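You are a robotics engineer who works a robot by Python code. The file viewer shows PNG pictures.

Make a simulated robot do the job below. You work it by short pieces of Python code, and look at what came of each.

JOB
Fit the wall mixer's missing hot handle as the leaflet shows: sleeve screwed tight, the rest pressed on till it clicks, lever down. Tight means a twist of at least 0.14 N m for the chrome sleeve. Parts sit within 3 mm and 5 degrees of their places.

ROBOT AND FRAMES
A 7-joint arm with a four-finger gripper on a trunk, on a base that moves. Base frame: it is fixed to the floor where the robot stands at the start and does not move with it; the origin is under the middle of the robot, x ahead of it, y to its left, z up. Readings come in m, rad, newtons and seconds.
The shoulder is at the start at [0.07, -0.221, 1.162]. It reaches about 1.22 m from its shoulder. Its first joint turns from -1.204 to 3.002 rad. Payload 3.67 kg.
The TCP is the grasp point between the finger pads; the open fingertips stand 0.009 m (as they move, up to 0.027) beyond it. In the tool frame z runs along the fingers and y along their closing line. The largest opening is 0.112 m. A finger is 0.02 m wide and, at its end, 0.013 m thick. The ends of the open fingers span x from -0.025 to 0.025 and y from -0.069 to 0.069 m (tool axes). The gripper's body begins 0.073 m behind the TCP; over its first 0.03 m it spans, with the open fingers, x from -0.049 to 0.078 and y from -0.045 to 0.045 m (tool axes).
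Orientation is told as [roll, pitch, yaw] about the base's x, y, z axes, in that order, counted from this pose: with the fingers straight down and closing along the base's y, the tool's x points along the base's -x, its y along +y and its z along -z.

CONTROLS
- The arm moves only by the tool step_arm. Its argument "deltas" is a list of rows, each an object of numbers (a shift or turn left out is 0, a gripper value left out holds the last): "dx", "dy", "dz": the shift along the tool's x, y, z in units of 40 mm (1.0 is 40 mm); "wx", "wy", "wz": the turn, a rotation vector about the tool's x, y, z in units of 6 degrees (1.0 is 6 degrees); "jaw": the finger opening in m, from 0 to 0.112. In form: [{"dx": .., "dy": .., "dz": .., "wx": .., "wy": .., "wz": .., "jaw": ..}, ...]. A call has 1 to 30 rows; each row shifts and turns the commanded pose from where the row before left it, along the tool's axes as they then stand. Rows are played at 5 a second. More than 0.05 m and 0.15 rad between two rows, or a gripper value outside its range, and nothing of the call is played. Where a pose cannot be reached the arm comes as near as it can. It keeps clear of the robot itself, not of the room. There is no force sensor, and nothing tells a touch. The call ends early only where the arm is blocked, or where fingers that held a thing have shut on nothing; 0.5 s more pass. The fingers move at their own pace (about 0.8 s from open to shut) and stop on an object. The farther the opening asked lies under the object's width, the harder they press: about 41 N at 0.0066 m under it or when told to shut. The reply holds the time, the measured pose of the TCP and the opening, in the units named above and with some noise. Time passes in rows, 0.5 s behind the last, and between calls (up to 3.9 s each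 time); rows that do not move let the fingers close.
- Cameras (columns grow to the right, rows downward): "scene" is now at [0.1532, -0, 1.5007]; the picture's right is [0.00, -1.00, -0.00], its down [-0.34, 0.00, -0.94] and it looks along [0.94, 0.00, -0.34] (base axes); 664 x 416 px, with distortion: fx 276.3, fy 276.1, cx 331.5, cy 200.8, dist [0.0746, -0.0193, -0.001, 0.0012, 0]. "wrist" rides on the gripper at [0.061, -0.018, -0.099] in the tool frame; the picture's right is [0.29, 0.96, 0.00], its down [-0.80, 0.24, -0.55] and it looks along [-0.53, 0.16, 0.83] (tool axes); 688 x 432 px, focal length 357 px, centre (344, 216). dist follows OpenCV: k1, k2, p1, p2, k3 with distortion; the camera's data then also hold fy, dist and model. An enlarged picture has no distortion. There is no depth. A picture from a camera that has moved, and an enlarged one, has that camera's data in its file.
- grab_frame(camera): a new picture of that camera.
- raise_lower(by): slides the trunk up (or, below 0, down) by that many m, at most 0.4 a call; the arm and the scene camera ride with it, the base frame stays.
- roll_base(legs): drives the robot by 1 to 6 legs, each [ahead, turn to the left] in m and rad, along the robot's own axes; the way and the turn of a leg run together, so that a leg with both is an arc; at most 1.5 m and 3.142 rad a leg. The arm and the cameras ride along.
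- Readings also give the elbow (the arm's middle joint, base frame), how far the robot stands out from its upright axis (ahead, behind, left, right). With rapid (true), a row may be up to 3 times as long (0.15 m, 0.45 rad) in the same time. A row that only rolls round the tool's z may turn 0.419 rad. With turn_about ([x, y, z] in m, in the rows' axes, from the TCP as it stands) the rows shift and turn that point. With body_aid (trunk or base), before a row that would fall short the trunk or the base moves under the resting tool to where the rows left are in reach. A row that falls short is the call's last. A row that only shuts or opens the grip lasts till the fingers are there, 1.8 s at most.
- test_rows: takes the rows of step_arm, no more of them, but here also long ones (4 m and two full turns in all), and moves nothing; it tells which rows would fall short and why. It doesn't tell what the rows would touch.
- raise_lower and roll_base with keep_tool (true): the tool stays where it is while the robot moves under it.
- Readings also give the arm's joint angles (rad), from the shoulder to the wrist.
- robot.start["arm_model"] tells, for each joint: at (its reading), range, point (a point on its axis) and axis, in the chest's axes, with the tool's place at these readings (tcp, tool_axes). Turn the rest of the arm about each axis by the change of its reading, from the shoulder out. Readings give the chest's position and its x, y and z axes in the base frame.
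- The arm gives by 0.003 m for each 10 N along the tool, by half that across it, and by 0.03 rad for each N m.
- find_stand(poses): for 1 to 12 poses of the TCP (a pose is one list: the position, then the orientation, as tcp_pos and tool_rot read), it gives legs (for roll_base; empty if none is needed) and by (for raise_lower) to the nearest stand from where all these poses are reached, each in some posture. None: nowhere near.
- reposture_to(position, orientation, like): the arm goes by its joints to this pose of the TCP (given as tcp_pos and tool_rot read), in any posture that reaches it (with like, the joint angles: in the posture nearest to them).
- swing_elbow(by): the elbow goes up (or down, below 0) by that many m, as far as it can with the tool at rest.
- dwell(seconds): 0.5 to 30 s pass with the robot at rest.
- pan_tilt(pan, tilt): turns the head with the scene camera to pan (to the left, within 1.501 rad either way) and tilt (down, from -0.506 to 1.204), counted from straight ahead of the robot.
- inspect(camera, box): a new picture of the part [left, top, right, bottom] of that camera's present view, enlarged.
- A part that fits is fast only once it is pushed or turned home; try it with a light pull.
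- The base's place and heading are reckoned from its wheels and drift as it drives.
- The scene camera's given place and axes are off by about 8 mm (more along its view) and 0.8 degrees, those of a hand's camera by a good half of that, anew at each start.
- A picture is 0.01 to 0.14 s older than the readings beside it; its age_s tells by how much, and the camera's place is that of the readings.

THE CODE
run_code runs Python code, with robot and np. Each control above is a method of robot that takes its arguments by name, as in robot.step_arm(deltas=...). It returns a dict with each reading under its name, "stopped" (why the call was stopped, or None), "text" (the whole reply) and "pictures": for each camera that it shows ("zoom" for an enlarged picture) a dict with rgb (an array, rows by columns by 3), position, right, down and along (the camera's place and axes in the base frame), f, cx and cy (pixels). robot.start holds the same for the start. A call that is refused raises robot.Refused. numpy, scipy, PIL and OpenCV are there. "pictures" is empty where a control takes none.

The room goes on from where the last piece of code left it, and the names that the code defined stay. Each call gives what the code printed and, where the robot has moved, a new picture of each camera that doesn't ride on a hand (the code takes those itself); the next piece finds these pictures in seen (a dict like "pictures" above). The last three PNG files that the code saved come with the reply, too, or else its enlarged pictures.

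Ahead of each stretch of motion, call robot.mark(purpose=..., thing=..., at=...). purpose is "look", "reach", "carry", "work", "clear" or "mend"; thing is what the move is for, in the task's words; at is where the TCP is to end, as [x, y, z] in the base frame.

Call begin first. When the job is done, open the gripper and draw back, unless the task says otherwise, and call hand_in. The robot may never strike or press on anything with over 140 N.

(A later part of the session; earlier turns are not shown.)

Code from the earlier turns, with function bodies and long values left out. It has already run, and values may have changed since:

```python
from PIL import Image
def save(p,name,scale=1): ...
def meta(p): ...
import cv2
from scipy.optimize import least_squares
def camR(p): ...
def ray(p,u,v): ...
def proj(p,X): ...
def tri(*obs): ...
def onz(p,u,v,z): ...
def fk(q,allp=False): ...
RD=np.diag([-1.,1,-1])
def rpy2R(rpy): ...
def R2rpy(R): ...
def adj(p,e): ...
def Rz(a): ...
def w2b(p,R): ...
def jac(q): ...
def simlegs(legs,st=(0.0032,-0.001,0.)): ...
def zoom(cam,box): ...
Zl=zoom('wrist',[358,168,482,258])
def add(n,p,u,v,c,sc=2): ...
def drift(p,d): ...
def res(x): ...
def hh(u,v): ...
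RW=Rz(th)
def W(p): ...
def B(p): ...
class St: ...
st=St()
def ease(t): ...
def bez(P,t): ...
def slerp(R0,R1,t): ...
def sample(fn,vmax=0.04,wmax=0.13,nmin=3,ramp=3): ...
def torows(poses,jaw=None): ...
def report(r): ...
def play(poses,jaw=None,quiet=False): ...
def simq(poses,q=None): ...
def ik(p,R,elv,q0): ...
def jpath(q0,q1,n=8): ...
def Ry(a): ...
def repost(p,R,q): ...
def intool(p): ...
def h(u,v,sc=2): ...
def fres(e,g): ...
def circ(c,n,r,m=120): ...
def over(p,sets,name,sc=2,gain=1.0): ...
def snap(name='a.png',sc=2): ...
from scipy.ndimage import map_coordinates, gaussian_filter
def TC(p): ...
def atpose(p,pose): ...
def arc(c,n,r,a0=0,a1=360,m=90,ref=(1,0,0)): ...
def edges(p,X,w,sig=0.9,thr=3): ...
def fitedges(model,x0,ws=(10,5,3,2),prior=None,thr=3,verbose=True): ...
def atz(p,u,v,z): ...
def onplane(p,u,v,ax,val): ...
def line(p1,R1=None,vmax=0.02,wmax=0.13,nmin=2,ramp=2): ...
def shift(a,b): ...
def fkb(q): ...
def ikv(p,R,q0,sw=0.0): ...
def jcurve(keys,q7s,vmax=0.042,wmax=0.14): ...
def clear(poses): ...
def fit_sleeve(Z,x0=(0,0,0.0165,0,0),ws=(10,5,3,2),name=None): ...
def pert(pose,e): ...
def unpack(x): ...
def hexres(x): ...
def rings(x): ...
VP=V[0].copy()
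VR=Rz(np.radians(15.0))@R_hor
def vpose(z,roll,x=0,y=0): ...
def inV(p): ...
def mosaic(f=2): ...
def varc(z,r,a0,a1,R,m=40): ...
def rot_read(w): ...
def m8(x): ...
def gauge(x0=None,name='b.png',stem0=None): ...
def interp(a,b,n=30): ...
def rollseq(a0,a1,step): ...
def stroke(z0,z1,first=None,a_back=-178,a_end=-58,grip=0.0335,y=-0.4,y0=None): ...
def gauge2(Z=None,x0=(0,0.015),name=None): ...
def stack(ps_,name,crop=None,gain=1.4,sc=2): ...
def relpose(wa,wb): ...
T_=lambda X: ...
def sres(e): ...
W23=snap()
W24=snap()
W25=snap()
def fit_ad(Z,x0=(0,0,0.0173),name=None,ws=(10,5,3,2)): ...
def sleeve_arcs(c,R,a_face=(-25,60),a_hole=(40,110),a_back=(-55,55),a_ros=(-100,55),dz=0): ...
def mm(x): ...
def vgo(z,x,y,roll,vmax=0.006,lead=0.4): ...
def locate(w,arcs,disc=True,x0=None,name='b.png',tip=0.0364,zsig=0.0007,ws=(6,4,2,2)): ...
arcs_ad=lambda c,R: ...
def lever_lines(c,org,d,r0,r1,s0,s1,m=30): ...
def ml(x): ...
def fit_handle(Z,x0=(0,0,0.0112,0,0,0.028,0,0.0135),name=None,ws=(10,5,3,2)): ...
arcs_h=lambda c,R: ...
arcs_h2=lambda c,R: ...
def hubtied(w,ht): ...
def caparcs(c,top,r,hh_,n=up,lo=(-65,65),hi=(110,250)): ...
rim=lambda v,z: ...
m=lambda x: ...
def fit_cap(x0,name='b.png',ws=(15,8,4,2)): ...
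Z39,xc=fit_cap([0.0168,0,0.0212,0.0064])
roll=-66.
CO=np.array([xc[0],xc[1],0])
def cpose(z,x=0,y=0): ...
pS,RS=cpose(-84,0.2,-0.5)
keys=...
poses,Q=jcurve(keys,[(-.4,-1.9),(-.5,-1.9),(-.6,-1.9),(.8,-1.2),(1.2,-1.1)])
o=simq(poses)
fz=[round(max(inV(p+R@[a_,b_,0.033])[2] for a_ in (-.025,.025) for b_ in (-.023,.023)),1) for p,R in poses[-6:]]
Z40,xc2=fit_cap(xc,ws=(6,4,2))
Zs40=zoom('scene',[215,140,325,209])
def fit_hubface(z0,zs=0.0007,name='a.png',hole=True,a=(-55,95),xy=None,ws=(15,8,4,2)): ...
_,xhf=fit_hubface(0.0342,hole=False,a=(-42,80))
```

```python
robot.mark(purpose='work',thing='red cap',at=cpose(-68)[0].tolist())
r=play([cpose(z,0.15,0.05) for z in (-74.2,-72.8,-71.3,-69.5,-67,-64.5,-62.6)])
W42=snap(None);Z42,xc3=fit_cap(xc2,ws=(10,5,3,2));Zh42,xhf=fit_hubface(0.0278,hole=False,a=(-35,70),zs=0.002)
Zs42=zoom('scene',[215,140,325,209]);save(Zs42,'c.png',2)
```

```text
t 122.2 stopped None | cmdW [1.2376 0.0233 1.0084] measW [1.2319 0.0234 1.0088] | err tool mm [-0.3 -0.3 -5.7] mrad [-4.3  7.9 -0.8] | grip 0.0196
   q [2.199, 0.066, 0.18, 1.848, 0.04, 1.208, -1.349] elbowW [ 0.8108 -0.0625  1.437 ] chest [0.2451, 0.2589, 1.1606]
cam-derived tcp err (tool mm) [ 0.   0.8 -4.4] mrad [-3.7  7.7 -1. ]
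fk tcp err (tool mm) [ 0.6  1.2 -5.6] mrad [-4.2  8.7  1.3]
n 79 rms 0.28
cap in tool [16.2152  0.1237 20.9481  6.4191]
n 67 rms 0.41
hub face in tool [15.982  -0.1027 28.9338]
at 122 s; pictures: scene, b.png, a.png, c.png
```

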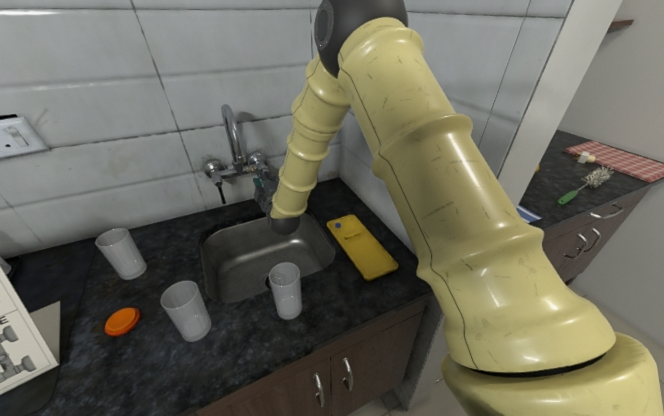

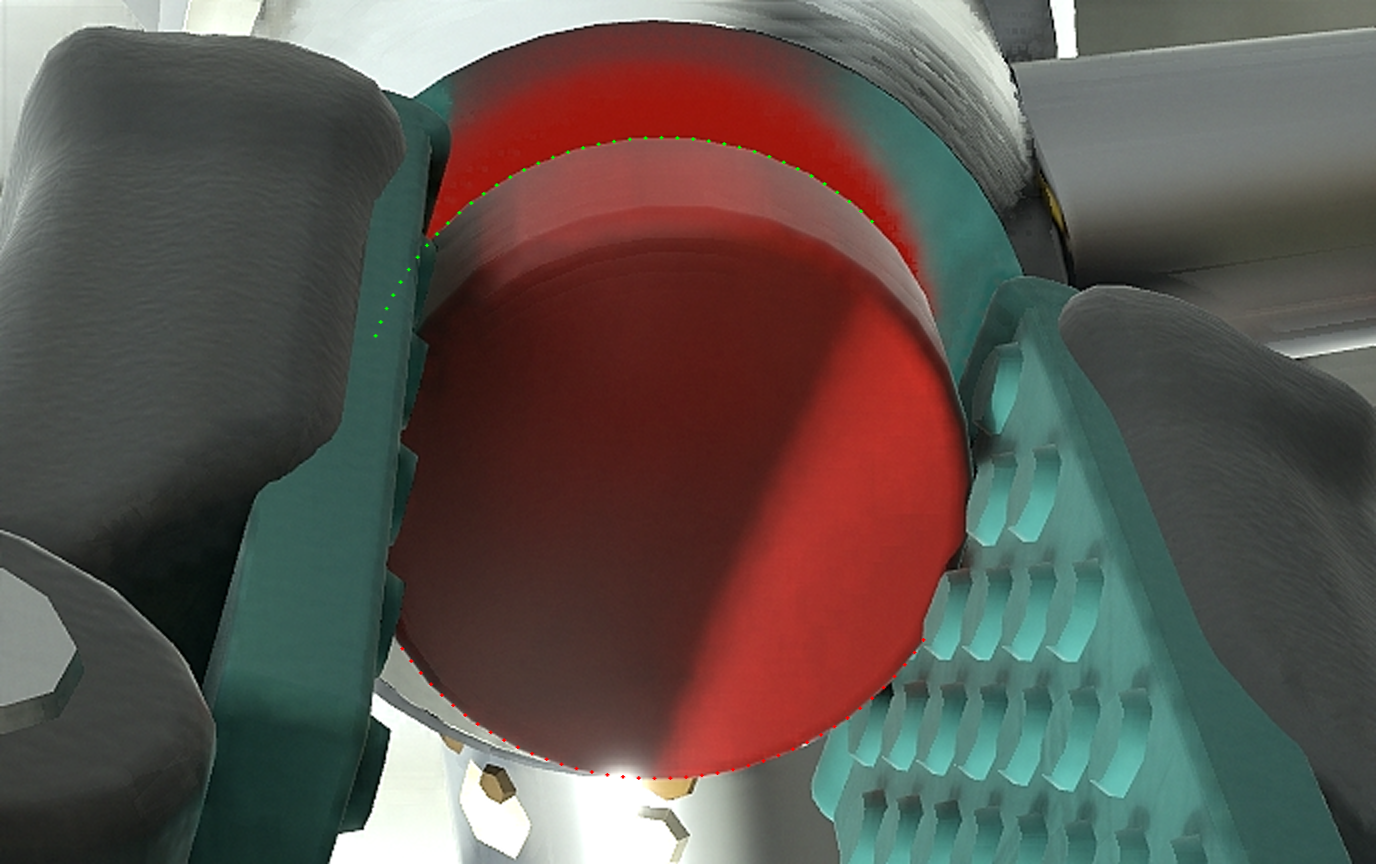

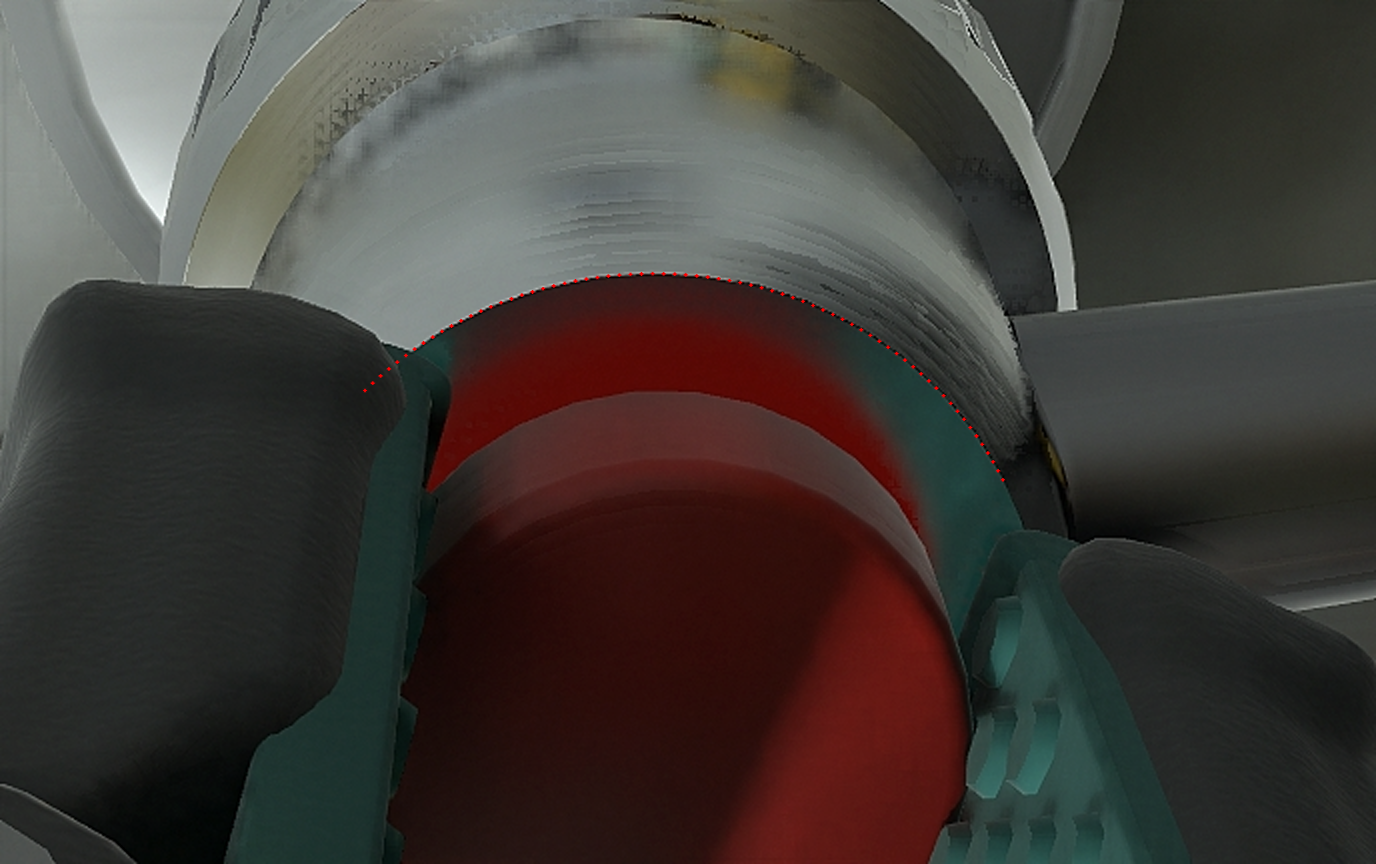

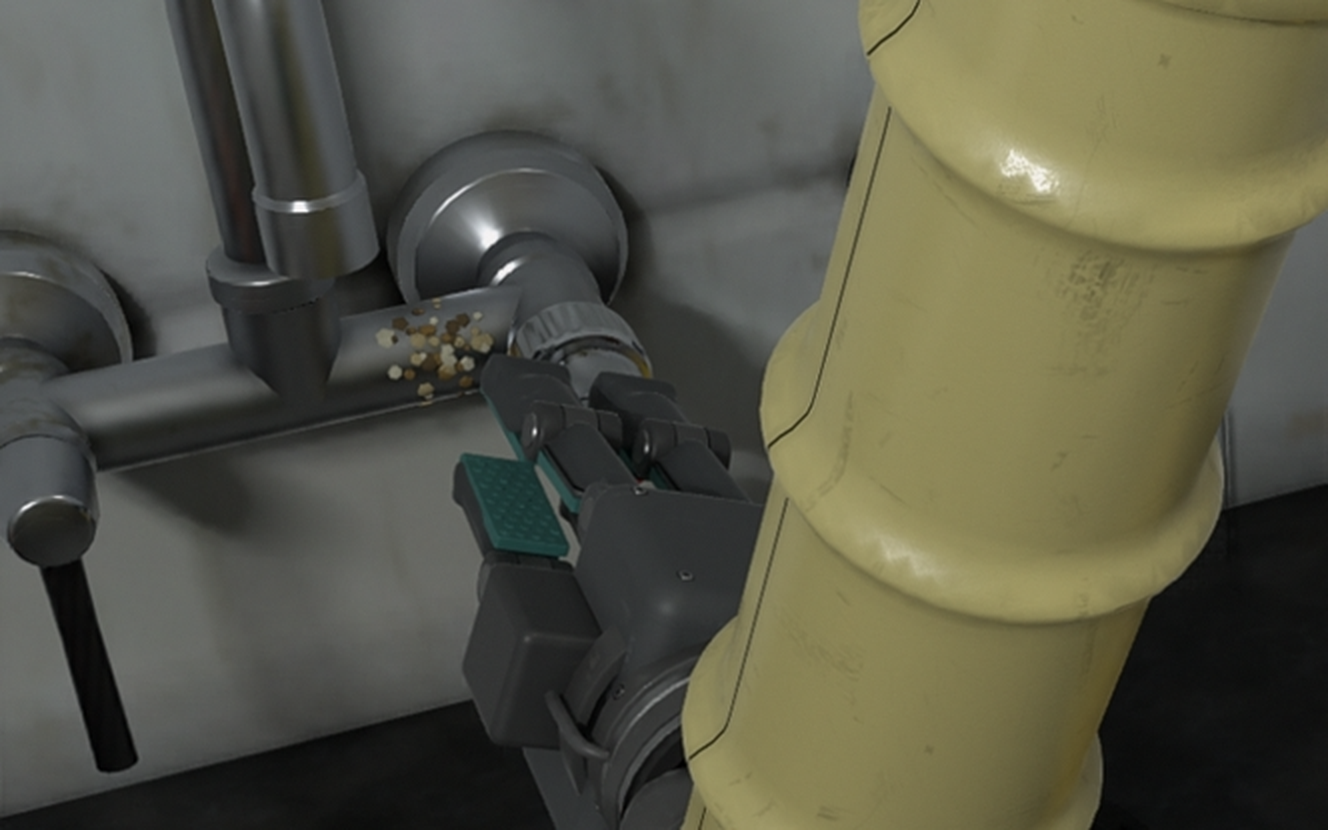

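```python
r=play([cpose(z,0.15,0.05) for z in (-65,-68,-70,-71.2)])
W43=snap(None);Z43,xc4=fit_cap(xc2,ws=(10,5,3,2),name=None);Zh43,xhf2=fit_hubface(0.0278,hole=False,a=(-35,70),zs=0.002,name=None)
stack([Zh42,Zh43],'a.png',(0,100,688,330),gain=1.2)
```

```text
t 123.3 stopped None | cmdW [1.229  0.0232 1.0084] measW [1.2284 0.0233 1.0089] | err tool mm [-0.3 -0.4 -0.6] mrad [-1.3  3.3  1.1] | grip 0.0196
   q [2.204, 0.066, 0.178, 1.859, 0.035, 1.218, -1.346] elbowW [ 0.8086 -0.0608  1.4413] chest [0.2454, 0.2606, 1.1627]
cam-derived tcp err (tool mm) [-0.3 -0.6  0.7] mrad [-1.5  1.8 -0.9]
fk tcp err (tool mm) [-2.3 -1.1 -0.5] mrad [-2.   3.8  0.5]
n 77 rms 0.26
cap in tool [16.2281  0.1136 20.8988  6.4256]
n 42 rms 0.45
hub face in tool [15.9433 -1.5453 27.9875]
at 123 s; pictures: scene, a.png
```

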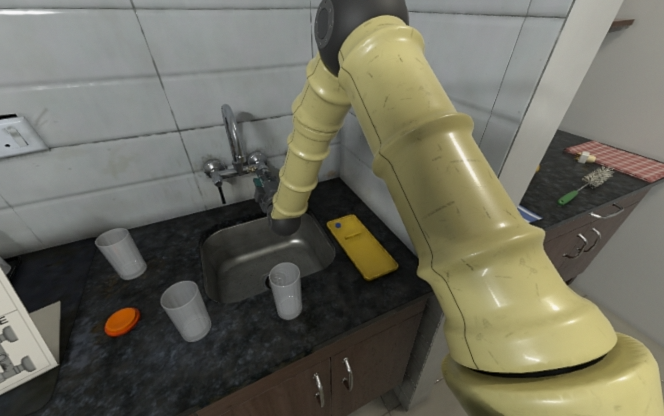

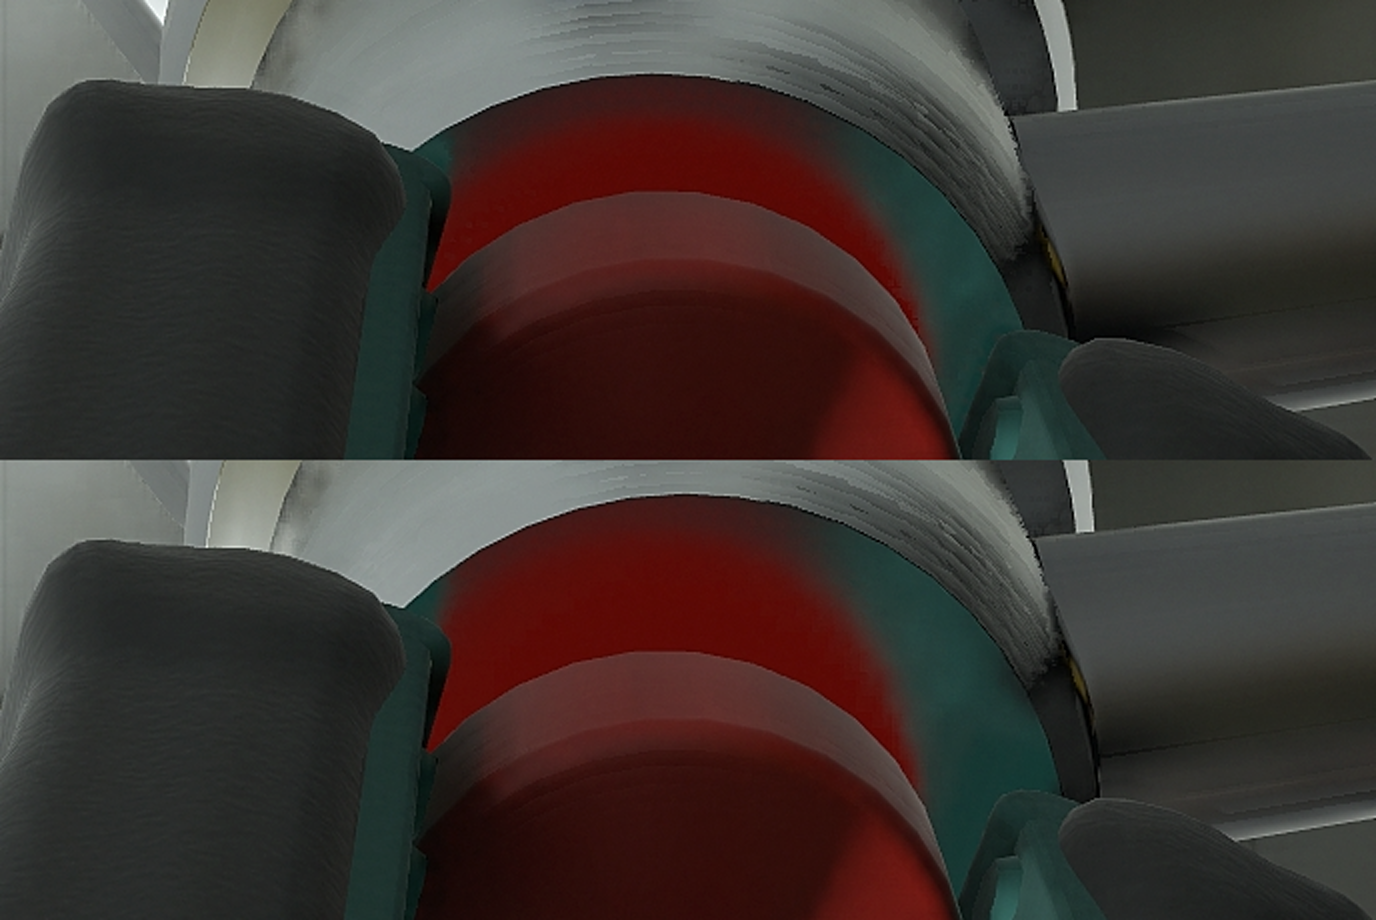

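```python
_,x=fit_hubface(0.0313,hole=False,a=(-40,75),name=None,xy=[0.016,0.001])
robot.mark(purpose='mend',thing='red cap',at=cpose(-84)[0].tolist())
r=play([cpose(z,0.3,0.1) for z in (-75,-80.5,-84)])
W44=snap(None);Z44,xc2=fit_cap(xc2,ws=(10,5,3,2),name=None);_,xhf=fit_hubface(0.0435,ws=(22,10,4,2))
print('offset tool',(xhf[:2]-xc2[:2])*1000,'V',(Rz(np.radians(roll))@np.r_[xhf[:2]-xc2[:2],0])*1000)
```

```text
n 70 rms 0.42
hub face in tool [16.806   0.8564 31.4686]
t 124.2 stopped None | cmdW [1.2162 0.0231 1.0082] measW [1.2166 0.0244 1.0074] | err tool mm [-0.8  1.3  0.4] mrad [-1.3  3.3  1.1] | grip 0.0196
   q [2.211, 0.066, 0.175, 1.89, 0.035, 1.241, -1.342] elbowW [ 0.804  -0.0654  1.4457] chest [0.2452, 0.2605, 1.1627]
cam-derived tcp err (tool mm) [ 1.1 -0.4  0.3] mrad [-2.5  4.8  0.1]
fk tcp err (tool mm) [-0.6  0.1 -0.3] mrad [-2.6  4.8  0.9]
n 78 rms 0.25
cap in tool [16.1868  0.1292 20.9954  6.437 ]
n 108 rms 0.44
hub face in tool [16.069   0.0068 43.9063]
offset tool [-0.1177 -0.1223] V [-0.1596  0.0578  0.    ]
at 124 s; pictures: scene, a.png
```

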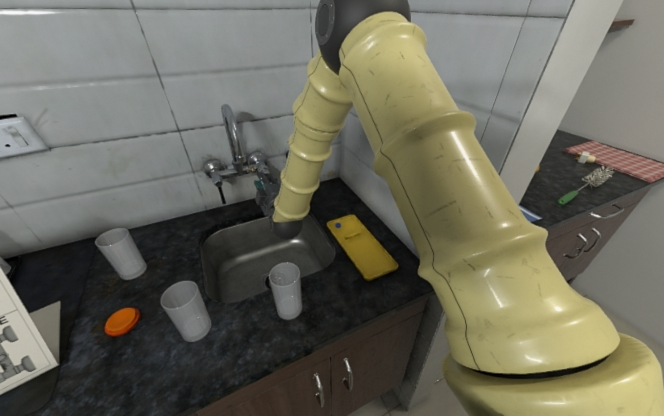

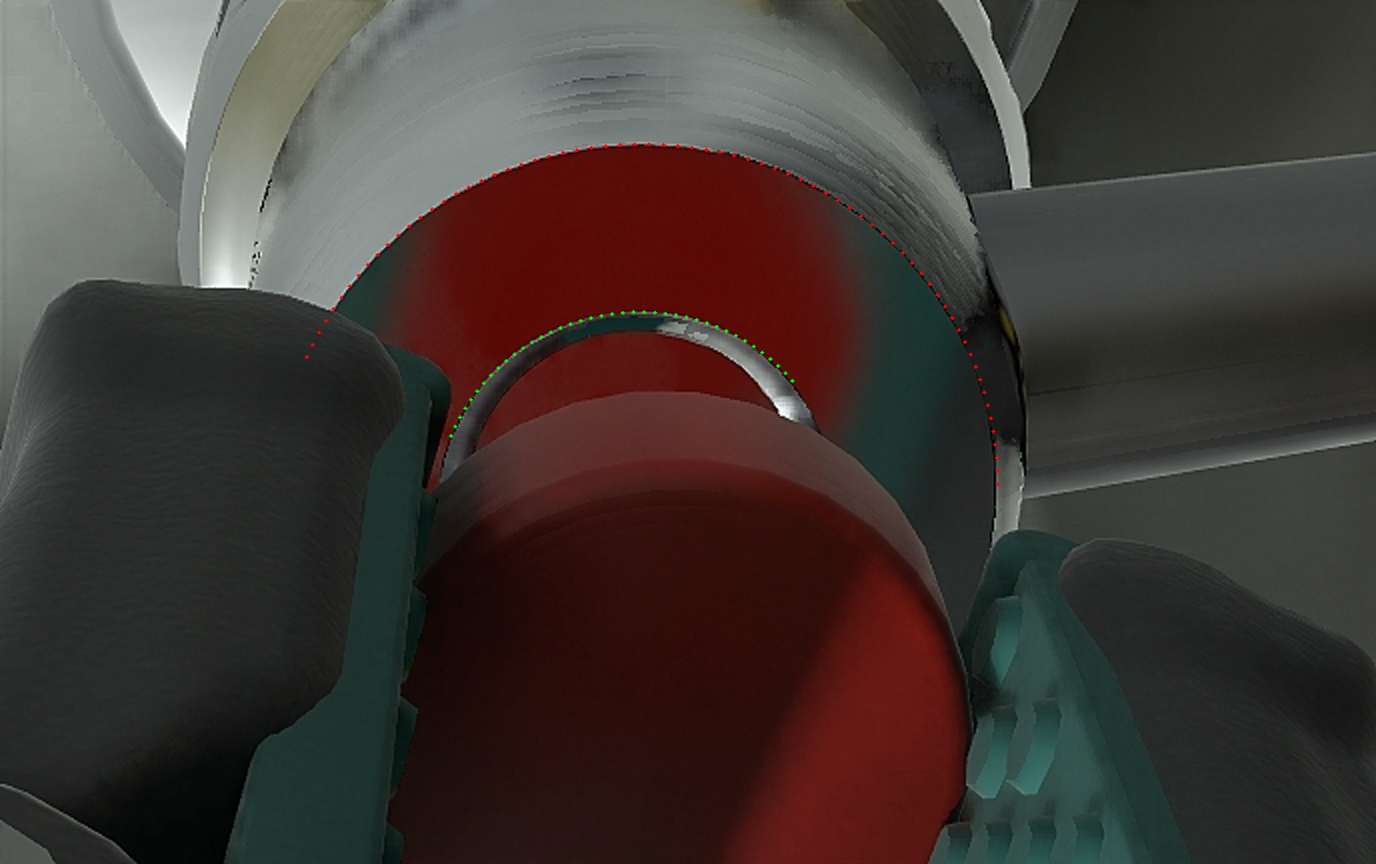

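```python
robot.mark(purpose='work',thing='red cap',at=cpose(-68)[0].tolist())
r=play([cpose(z,0.2,0.1) for z in (-81.5,-77.5,-74.5,-72.5,-70.5,-68,-65,-62.5,-61)])
W45=snap(None);Z45,xc3=fit_cap(xc2,ws=(10,5,3,2),name=None);Zh45,xhf=fit_hubface(0.0278,hole=False,a=(-35,70),zs=0.0005,name=None)
stack([Zh42,Zh45],'a.png',(0,100,688,330),gain=1.2)
```

```text
t 126.2 stopped None | cmdW [1.2392 0.0234 1.0083] measW [1.2329 0.0243 1.0083] | err tool mm [-0.9  0.4 -6.4] mrad [-1.3  7.9  0.1] | grip 0.0196
   q [2.194, 0.066, 0.182, 1.845, 0.042, 1.213, -1.354] elbowW [ 0.8119 -0.0634  1.4396] chest [0.2445, 0.2593, 1.1621]
cam-derived tcp err (tool mm) [-1.2 -0.8 -6.7] mrad [-1.3  8.6 -2.3]
fk tcp err (tool mm) [-0.3  1.2 -7.1] mrad [-0.2  9.4 -1.3]
n 78 rms 0.26
cap in tool [16.2179  0.123  20.9487  6.415 ]
n 67 rms 0.41
hub face in tool [16.3469  0.1188 27.9044]
at 126 s; pictures: scene, a.png
```

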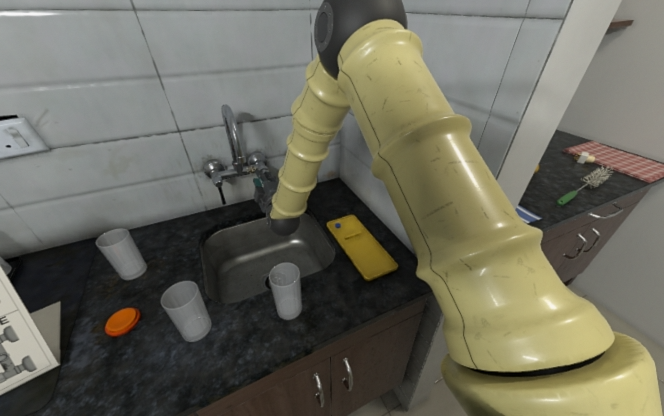

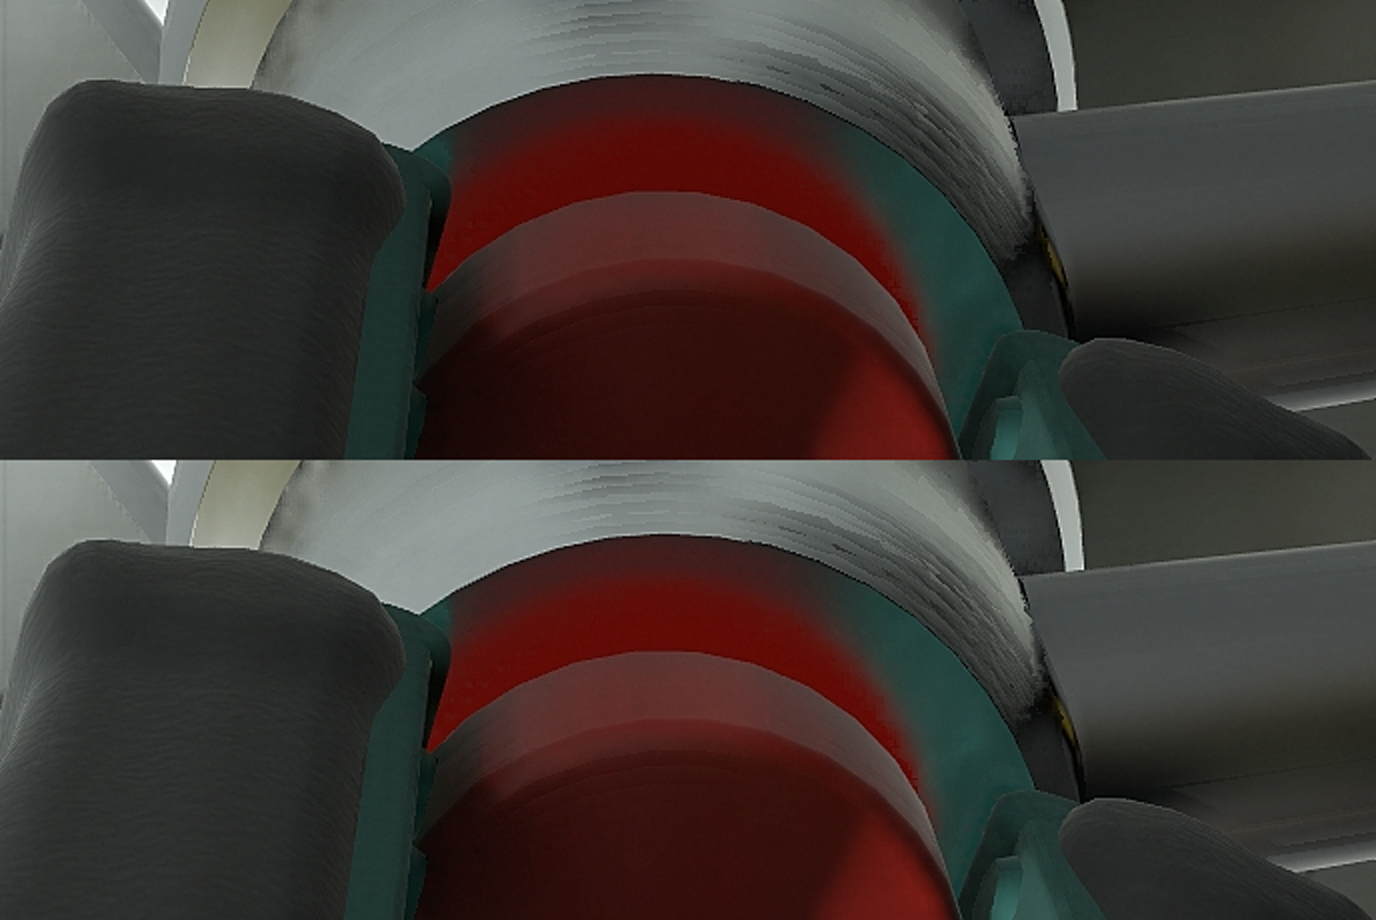

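```python
r=play([cpose(z,0.2,0.1) for z in (-63.5,-66.5,-68.3,-69.3)])
W46=snap(None);Z46,xc4=fit_cap(xc2,ws=(10,5,3,2),name=None);Zh46,xhf2=fit_hubface(0.0278,hole=False,a=(-35,70),zs=0.0005,name=None)
stack([Zh45,Zh46],'a.png',(0,100,688,330),gain=1.2)
```

```text
t 127.2 stopped None | cmdW [1.2309 0.0233 1.0083] measW [1.2319 0.0234 1.0084] | err tool mm [-0.1 -0.   1. ] mrad [-2.7  2.4  1.1] | grip 0.0196
   q [2.199, 0.068, 0.18, 1.852, 0.033, 1.215, -1.347] elbowW [ 0.8115 -0.0662  1.4375] chest [0.2464, 0.2613, 1.1635]
cam-derived tcp err (tool mm) [ 0.5 -0.6  1.4] mrad [-1.   2.8  0.1]
fk tcp err (tool mm) [-2.5 -0.1  1.2] mrad [-2.8  3.2  1.9]
n 77 rms 0.3
cap in tool [16.1983  0.1328 20.9823  6.4432]
n 68 rms 0.44
hub face in tool [16.6886  0.2181 27.9506]
at 127 s; pictures: scene, a.png
```

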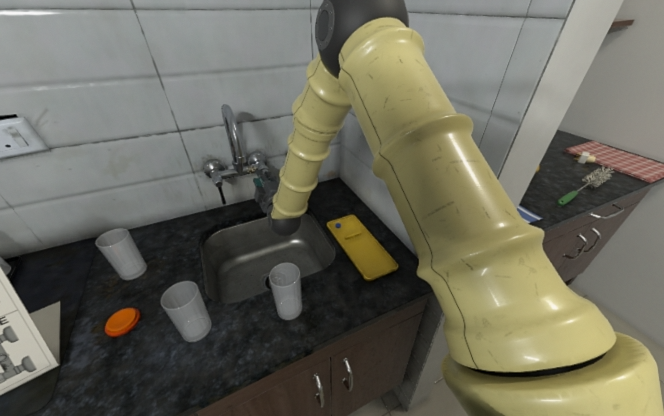

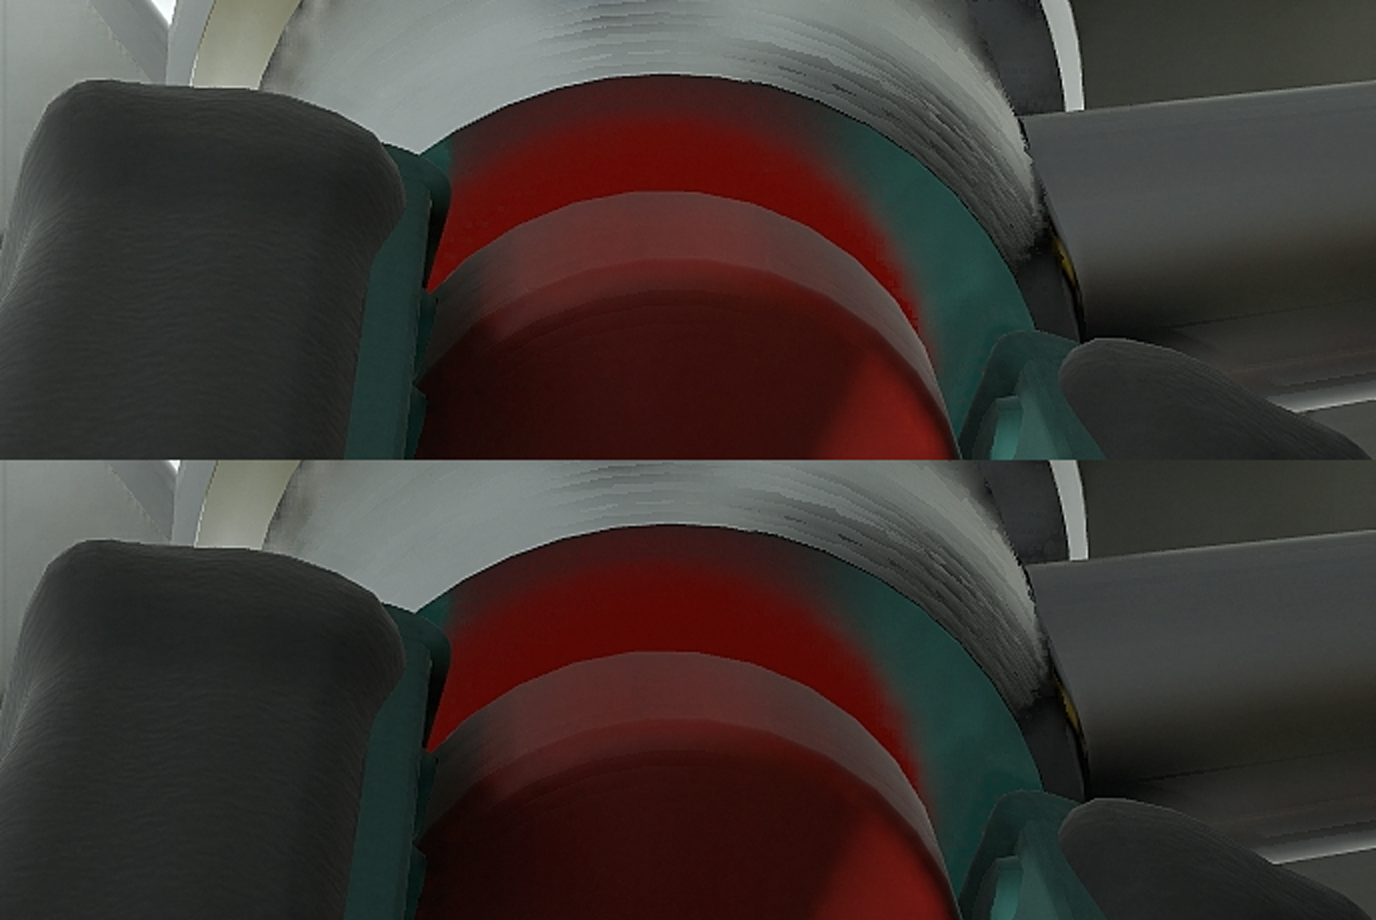

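```python
def track(a,b,uv,w=10,init=(0,0)):
    ga,gb=[gaussian_filter(np.asarray(p['rgb'],np.float32).mean(2),0.7) for p in (a,b)]
    yy,xx=np.mgrid[-w:w+1,-w:w+1];Tm=map_coordinates(ga,[yy+uv[1],xx+uv[0]],order=3);Tm=(Tm-Tm.mean())/Tm.std()
    def f(d):
        I=map_coordinates(gb,[yy+uv[1]+d[1],xx+uv[0]+d[0]],order=3,output=float);return ((I-I.mean())/I.std()-Tm).ravel()
    best=min((least_squares(f,np.array(init)+[0.01,j],diff_step=None) for j in (0.01,-3)),key=lambda s:s.cost);return best.x
P45=pert(W45['cmd'],np.r_[0,0,-0.0068,rot_read(W45)]);c45=atpose(W45,P45)
def onV(c,u,v,z):
    o,d=ray(c,u,v);n=VR[:,2];return o+d*((VP+n*z/1000-o)@n)/(d@n)
pts=[((545,122),-27),((325,95),-5),((392,100),-5),((355,108),-40)]
im=np.array(W45['rgb']).copy()
for (u,v),z in pts: cv2.rectangle(im,(u-18,v-18),(u+18,v+18),(255,0,0),1)
Image.fromarray(im).resize((1376,864)).save('a.png')
def width(Z):
    g=gaussian_filter(np.asarray(Z['rgb'],float).mean(2),0.8);return g
mask=np.zeros((432,688),np.uint8);mask[12:135,70:548]=1;mask[135:235,470:680]=1
for n,(a,b) in dict(second=(Zh45,Zh46),first=(Zh42,Zh43),presses=(Zh42,Zh45)).items():
    ga,gb=[np.sqrt(np.hypot(*np.gradient(width(z)))).astype(np.float32) for z in (a,b)]
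    Hm=np.eye(2,3,dtype=np.float32)
    Hm[:,2]={'second':(2,-5),'first':(13,-20),'presses':(4,0)}[n]
    for gs in (9,3): cc,Hm=cv2.findTransformECC(ga,gb,Hm,cv2.MOTION_AFFINE,(3,200,1e-8),mask,gs)
    print(n,round(cc,3),Hm.ravel(),'axial mm ~',round((1-Hm[0,0])*150/0.83,2))
```

```text
second 0.951 [ 0.9967  0.0051  3.2331 -0.0019  1.009  -5.8883] axial mm ~ 0.6
first 0.878 [  0.9861   0.0215  12.7204  -0.0193   0.9784 -10.1495] axial mm ~ 2.52
presses 0.941 [0.9997 0.0023 3.8172 0.0014 0.9895 0.5538] axial mm ~ 0.06
at 127 s; pictures: a.png
```

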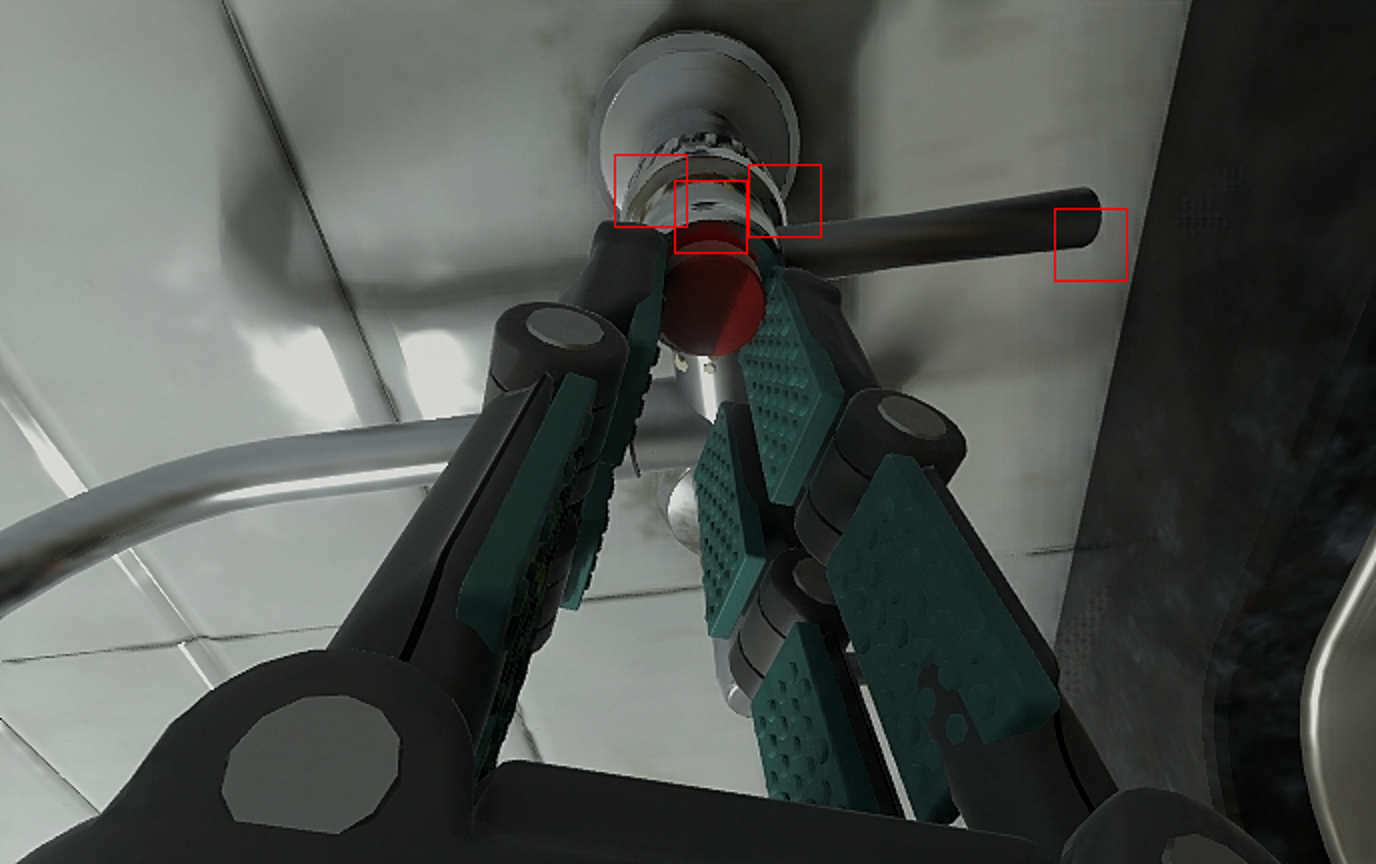

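```python
def relmove(wa,wb,za,zb,x0=None):
    Pa=pert(wa['cmd'],np.r_[0,0,(-68.0-inV(wa['cmd'][0])[2])/1000,rot_read(wa)])
    items=[]
    def addr(A,Bp,poly,ax,val,nmax=500,sc=2):
        c=atpose(A,Pa);g=gaussian_filter(np.asarray(A['rgb'],float).mean(2),1.0);g2=gaussian_filter(np.asarray(Bp['rgb'],float).mean(2),1.0)
        mk=np.zeros(g.shape,np.uint8);cv2.fillPoly(mk,[np.int32(np.array(poly)/sc)],1);G=np.hypot(*np.gradient(g))*mk
        idx=np.argsort(-G.ravel())[:nmax];v,u=np.unravel_index(idx,g.shape)
        d=np.stack([(u-c['cx'])/c['f'],(v-c['cy'])/c['f'],np.ones(len(u))],1)@camR(c).T;o=c['position'];n=VR[:,ax]
        X=o+d*(((VP+n*val/1000-o)@n)/(d@n))[:,None];t=g[v,u];items.append((X,t,g2,Bp,G[v,u].mean()))
    addr(wa,wb,[(1040,175),(1115,175),(1115,260),(1040,260)],2,-27,250)
    addr(wa,wb,[(830,210),(1040,180),(1040,262),(850,285)],2,-27,400)
    addr(wa,wb,[(580,20),(810,20),(810,150),(770,150),(700,70),(620,150),(580,150)],2,88,400)
    addr(wa,wb,[(1160,10),(1220,10),(1090,620),(1045,600)],2,96,400)
    addr(wa,wb,[(205,10),(260,10),(345,280),(325,290)],2,96,200)
    addr(wa,wb,[(15,645),(320,615),(310,650),(230,690),(15,680)],2,96,300)
    addr(wa,wb,[(15,520),(200,440),(440,405),(420,470),(230,520),(15,615)],1,75,600)
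    addr(wa,wb,[(1365,530),(1365,640),(1325,720),(1335,800),(1295,800),(1290,690)],0,185,200)
    addr(za,zb,[(440,315),(560,270),(680,255),(850,300),(1000,440),(985,470),(830,335),(670,295),(570,305),(455,345)],2,-40,800)
    def f(e,sig=None):
        Pb=pert(Pa,e);r=[]
        for X,t,g2,Bp,gm in items:
            uv=proj(atpose(Bp,Pb),X);I=map_coordinates(g2,[uv[:,1],uv[:,0]],order=1,mode='nearest');r.append((I*gain[id(Bp)]-t)/gm)
        return np.concatenate(r)
    gain={id(wb):np.asarray(wa['rgb'])[330:,100:600].mean()/np.asarray(wb['rgb'])[330:,100:600].mean(),id(zb):np.asarray(za['rgb'])[200:,:200].mean()/np.asarray(zb['rgb'])[200:,:200].mean()}
    x0=np.r_[0,0,0.0005,rot_read(wb)-rot_read(wa)] if x0 is None else np.r_[x0,rot_read(wb)-rot_read(wa)]
    s=least_squares(f,x0,x_scale=1e-3,loss='soft_l1',f_scale=0.3);e=s.x
    Pb=pert(Pa,e);c=np.array([0.0162,0,0.028]);print('tool move',(e*1000).round(2),'cap move mm',(Pa[1].T@(Pb[0]+Pb[1]@c-Pa[0]-Pa[1]@c)*1000).round(2),'rms',np.sqrt(np.mean(s.fun**2)).round(2))
relmove(W45,W46,Zh45,Zh46);relmove(W45,W46,Zh45,Zh46,[0,0,-0.0012]);relmove(W42,W45,Zh42,Zh45);relmove(W42,W43,Zh42,Zh43,[-0.0005,-0.0009,-0.0034])
```

```text
tool move [ 0.   -0.26 -0.89 -1.92 -5.62  0.52] cap move mm [-0.15 -0.2  -0.8 ] rms 0.42
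tool move [ 0.   -0.26 -0.89 -1.92 -5.62  0.52] cap move mm [-0.15 -0.2  -0.8 ] rms 0.42
tool move [-0.09 -0.33 -0.06  2.6   0.01  0.13] cap move mm [-0.09 -0.4  -0.06] rms 0.3
tool move [-0.52 -1.04 -3.16  0.4  -6.18  1.24] cap move mm [-0.69 -1.03 -3.06] rms 0.59
at 127 s; pictures: none, as the robot has not moved
```

```python
# how far the fingertips reach: from the earlier touch on the adapter's top, with the tray as common reference
def tray_items(A,Pa):
    items=[];c=atpose(A,Pa);I=np.asarray(A['rgb'],float)
    feat=lambda I:gaussian_filter((I[...,0]-I[...,2])/(I.sum(2)+40)+ (I[...,0]-I[...,1])/(I.sum(2)+40),1.0)
    g=feat(I)
    for poly,z,n in [([(660,170),(1060,275),(1105,330),(1010,500),(985,500),(1075,345),(1040,300),(660,195)],0.848,900),([(590,500),(640,510),(640,590),(575,595)],0.852,200)]:
        mk=np.zeros(g.shape,np.uint8);cv2.fillPoly(mk,[np.int32(np.array(poly)/2)],1);G=np.hypot(*np.gradient(g))*mk
        idx=np.argsort(-G.ravel())[:n];v,u=np.unravel_index(idx,g.shape);X=np.array([onz(c,a,b,z) for a,b in zip(u,v)]);items.append((X,g[v,u],G[v,u].mean()))
    return items,feat
Pa=pert(W23['cmd'],np.r_[0,0,-0.004,rot_read(W23)]);items,feat=tray_items(W23,Pa)
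for wb in (W24,W25):
    g2=feat(np.asarray(wb['rgb'],float));e0=np.r_[0,0,0,rot_read(wb)]
    def f(e):
        c=atpose(wb,pert(wb['cmd'],e));X,t,gm=items[0];uv=proj(c,X)
        return np.r_[(map_coordinates(g2,[uv[:,1],uv[:,0]],order=1)-t)/gm,3*(e[3:]-e0[3:])/0.002]
    s=least_squares(f,e0,x_scale=1e-3,loss='soft_l1',f_scale=0.3);print(s.x*1000,np.sqrt(np.mean(s.fun**2)),'tcp z',pert(wb['cmd'],s.x)[0][2],'touch tcp z',Pa[0][2])
print('tip reach',(Pa[0][2]-(pert(W25['cmd'],s.x)[0][2]-0.01735))*1000)
T=TC(Z46);print('pad lips',onplane(T,452,130,0,.0248)*1000,onplane(T,1000,278,0,.0248)*1000)
im=Image.fromarray(Zl['rgb']).rotate(180).crop((310,295,420,365)).resize((1320,840),Image.BICUBIC);im.save('a.png')
Zq=zoom('scene',[240,160,295,195]);save(Zq,'b.png',2)
```

```text
[  3.3073  -6.9833 -12.0298  -1.4758  -1.5621   6.0376] 1.1882093889678162 tcp z 0.9060298292542338 touch tcp z 0.8895
[  7.9351 -18.3274 -28.405   -3.8411   9.8269  -1.1333] 1.4688508471048012 tcp z 0.9086049829800291 touch tcp z 0.8895
tip reach -1.754982980029185
pad lips [24.8    -9.4489 25.3381] [24.8     9.2426 26.1175]
at 127 s; pictures: a.png, b.png
```

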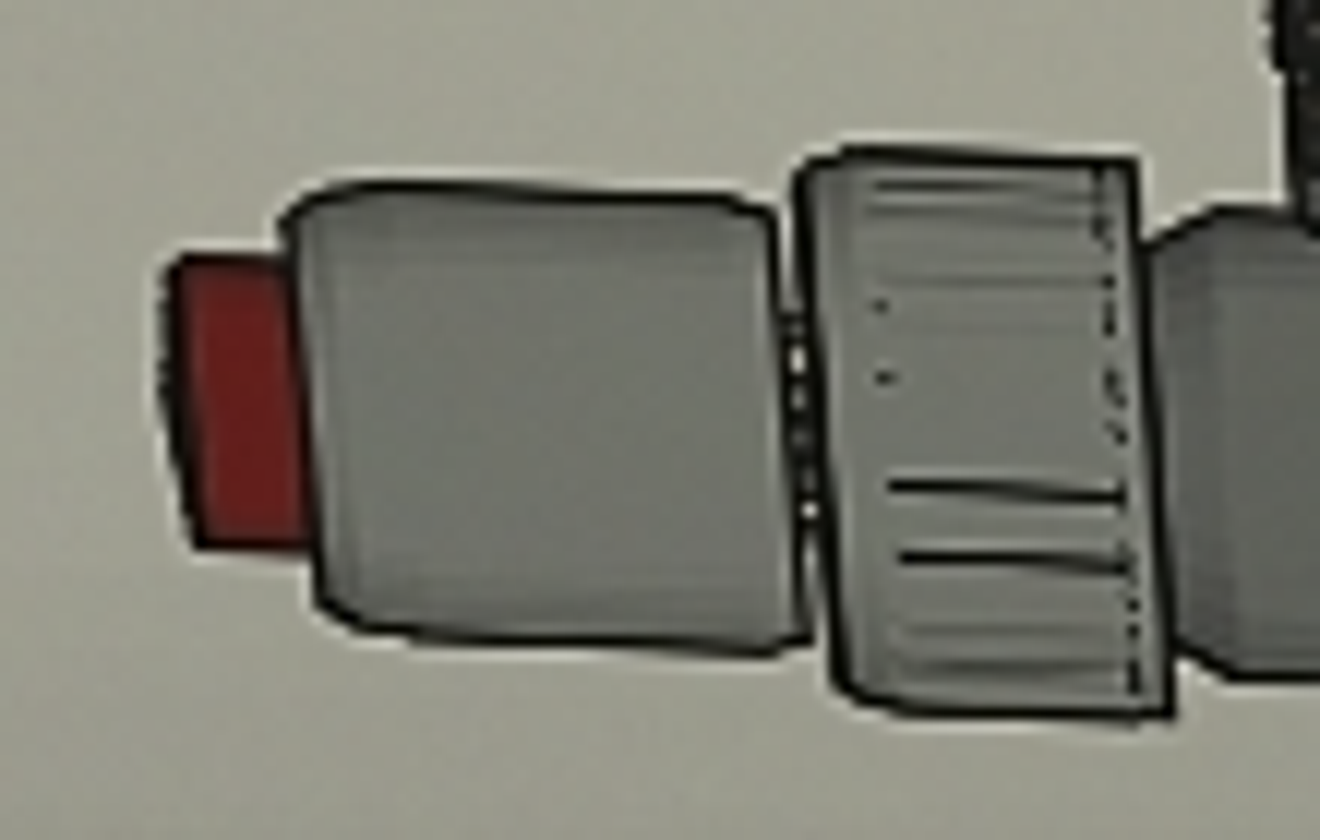

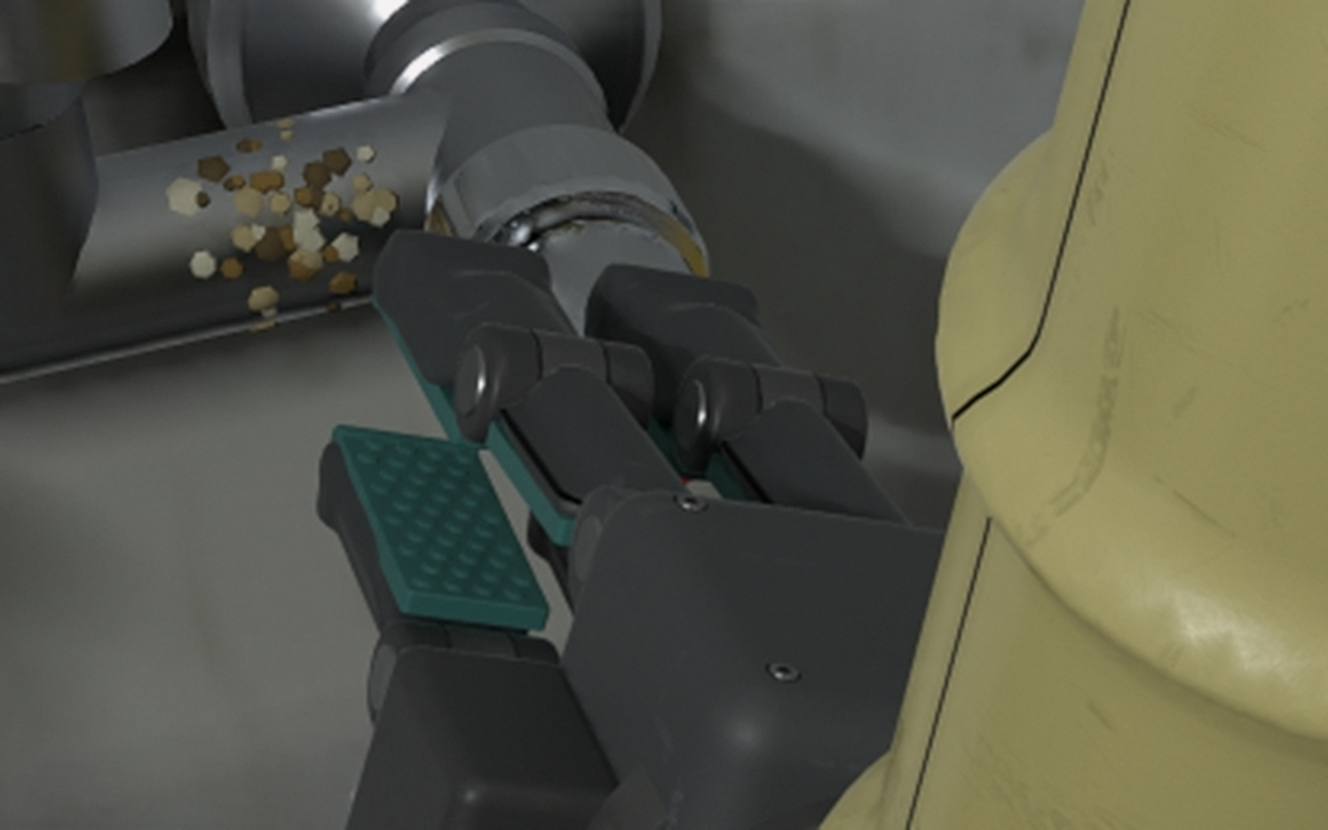

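```python
robot.mark(purpose='mend',thing='red cap',at=cpose(-92)[0].tolist())
r=play([cpose(z,0.2,0.1) for z in (-73,-80,-87.5,-92)])
W47=snap(None);Z47,xc2=fit_cap(xc2,ws=(10,5,3,2),name=None);_,xhf=fit_hubface(0.0518,ws=(22,10,4,2))
print('offset tool',(xhf[:2]-xc2[:2])*1000,'V',(Rz(np.radians(roll))@np.r_[xhf[:2]-xc2[:2],0])*1000)
Zq=zoom('scene',[240,160,295,195]);save(Zq,'b.png',2)
```

```text
t 128.4 stopped None | cmdW [1.2082 0.023  1.0083] measW [1.2073 0.0245 1.0077] | err tool mm [-1.1  1.2 -0.9] mrad [-2.7  2.4  1.1] | grip 0.0196
   q [2.217, 0.066, 0.176, 1.911, 0.035, 1.258, -1.344] elbowW [ 0.8083 -0.0644  1.4471] chest [0.2463, 0.2612, 1.1635]
cam-derived tcp err (tool mm) [0.1 0.1 0.9] mrad [-3.6  2.7  0. ]
fk tcp err (tool mm) [-2.4 -0.1  0.4] mrad [-1.3  2.9 -1.1]
n 78 rms 0.26
cap in tool [16.1796  0.1411 21.0213  6.4419]
n 111 rms 0.39
hub face in tool [15.8775 -0.22   52.0876]
offset tool [-0.3021 -0.361 ] V [-0.4527  0.1291  0.    ]
at 128 s; pictures: scene, a.png, b.png
```

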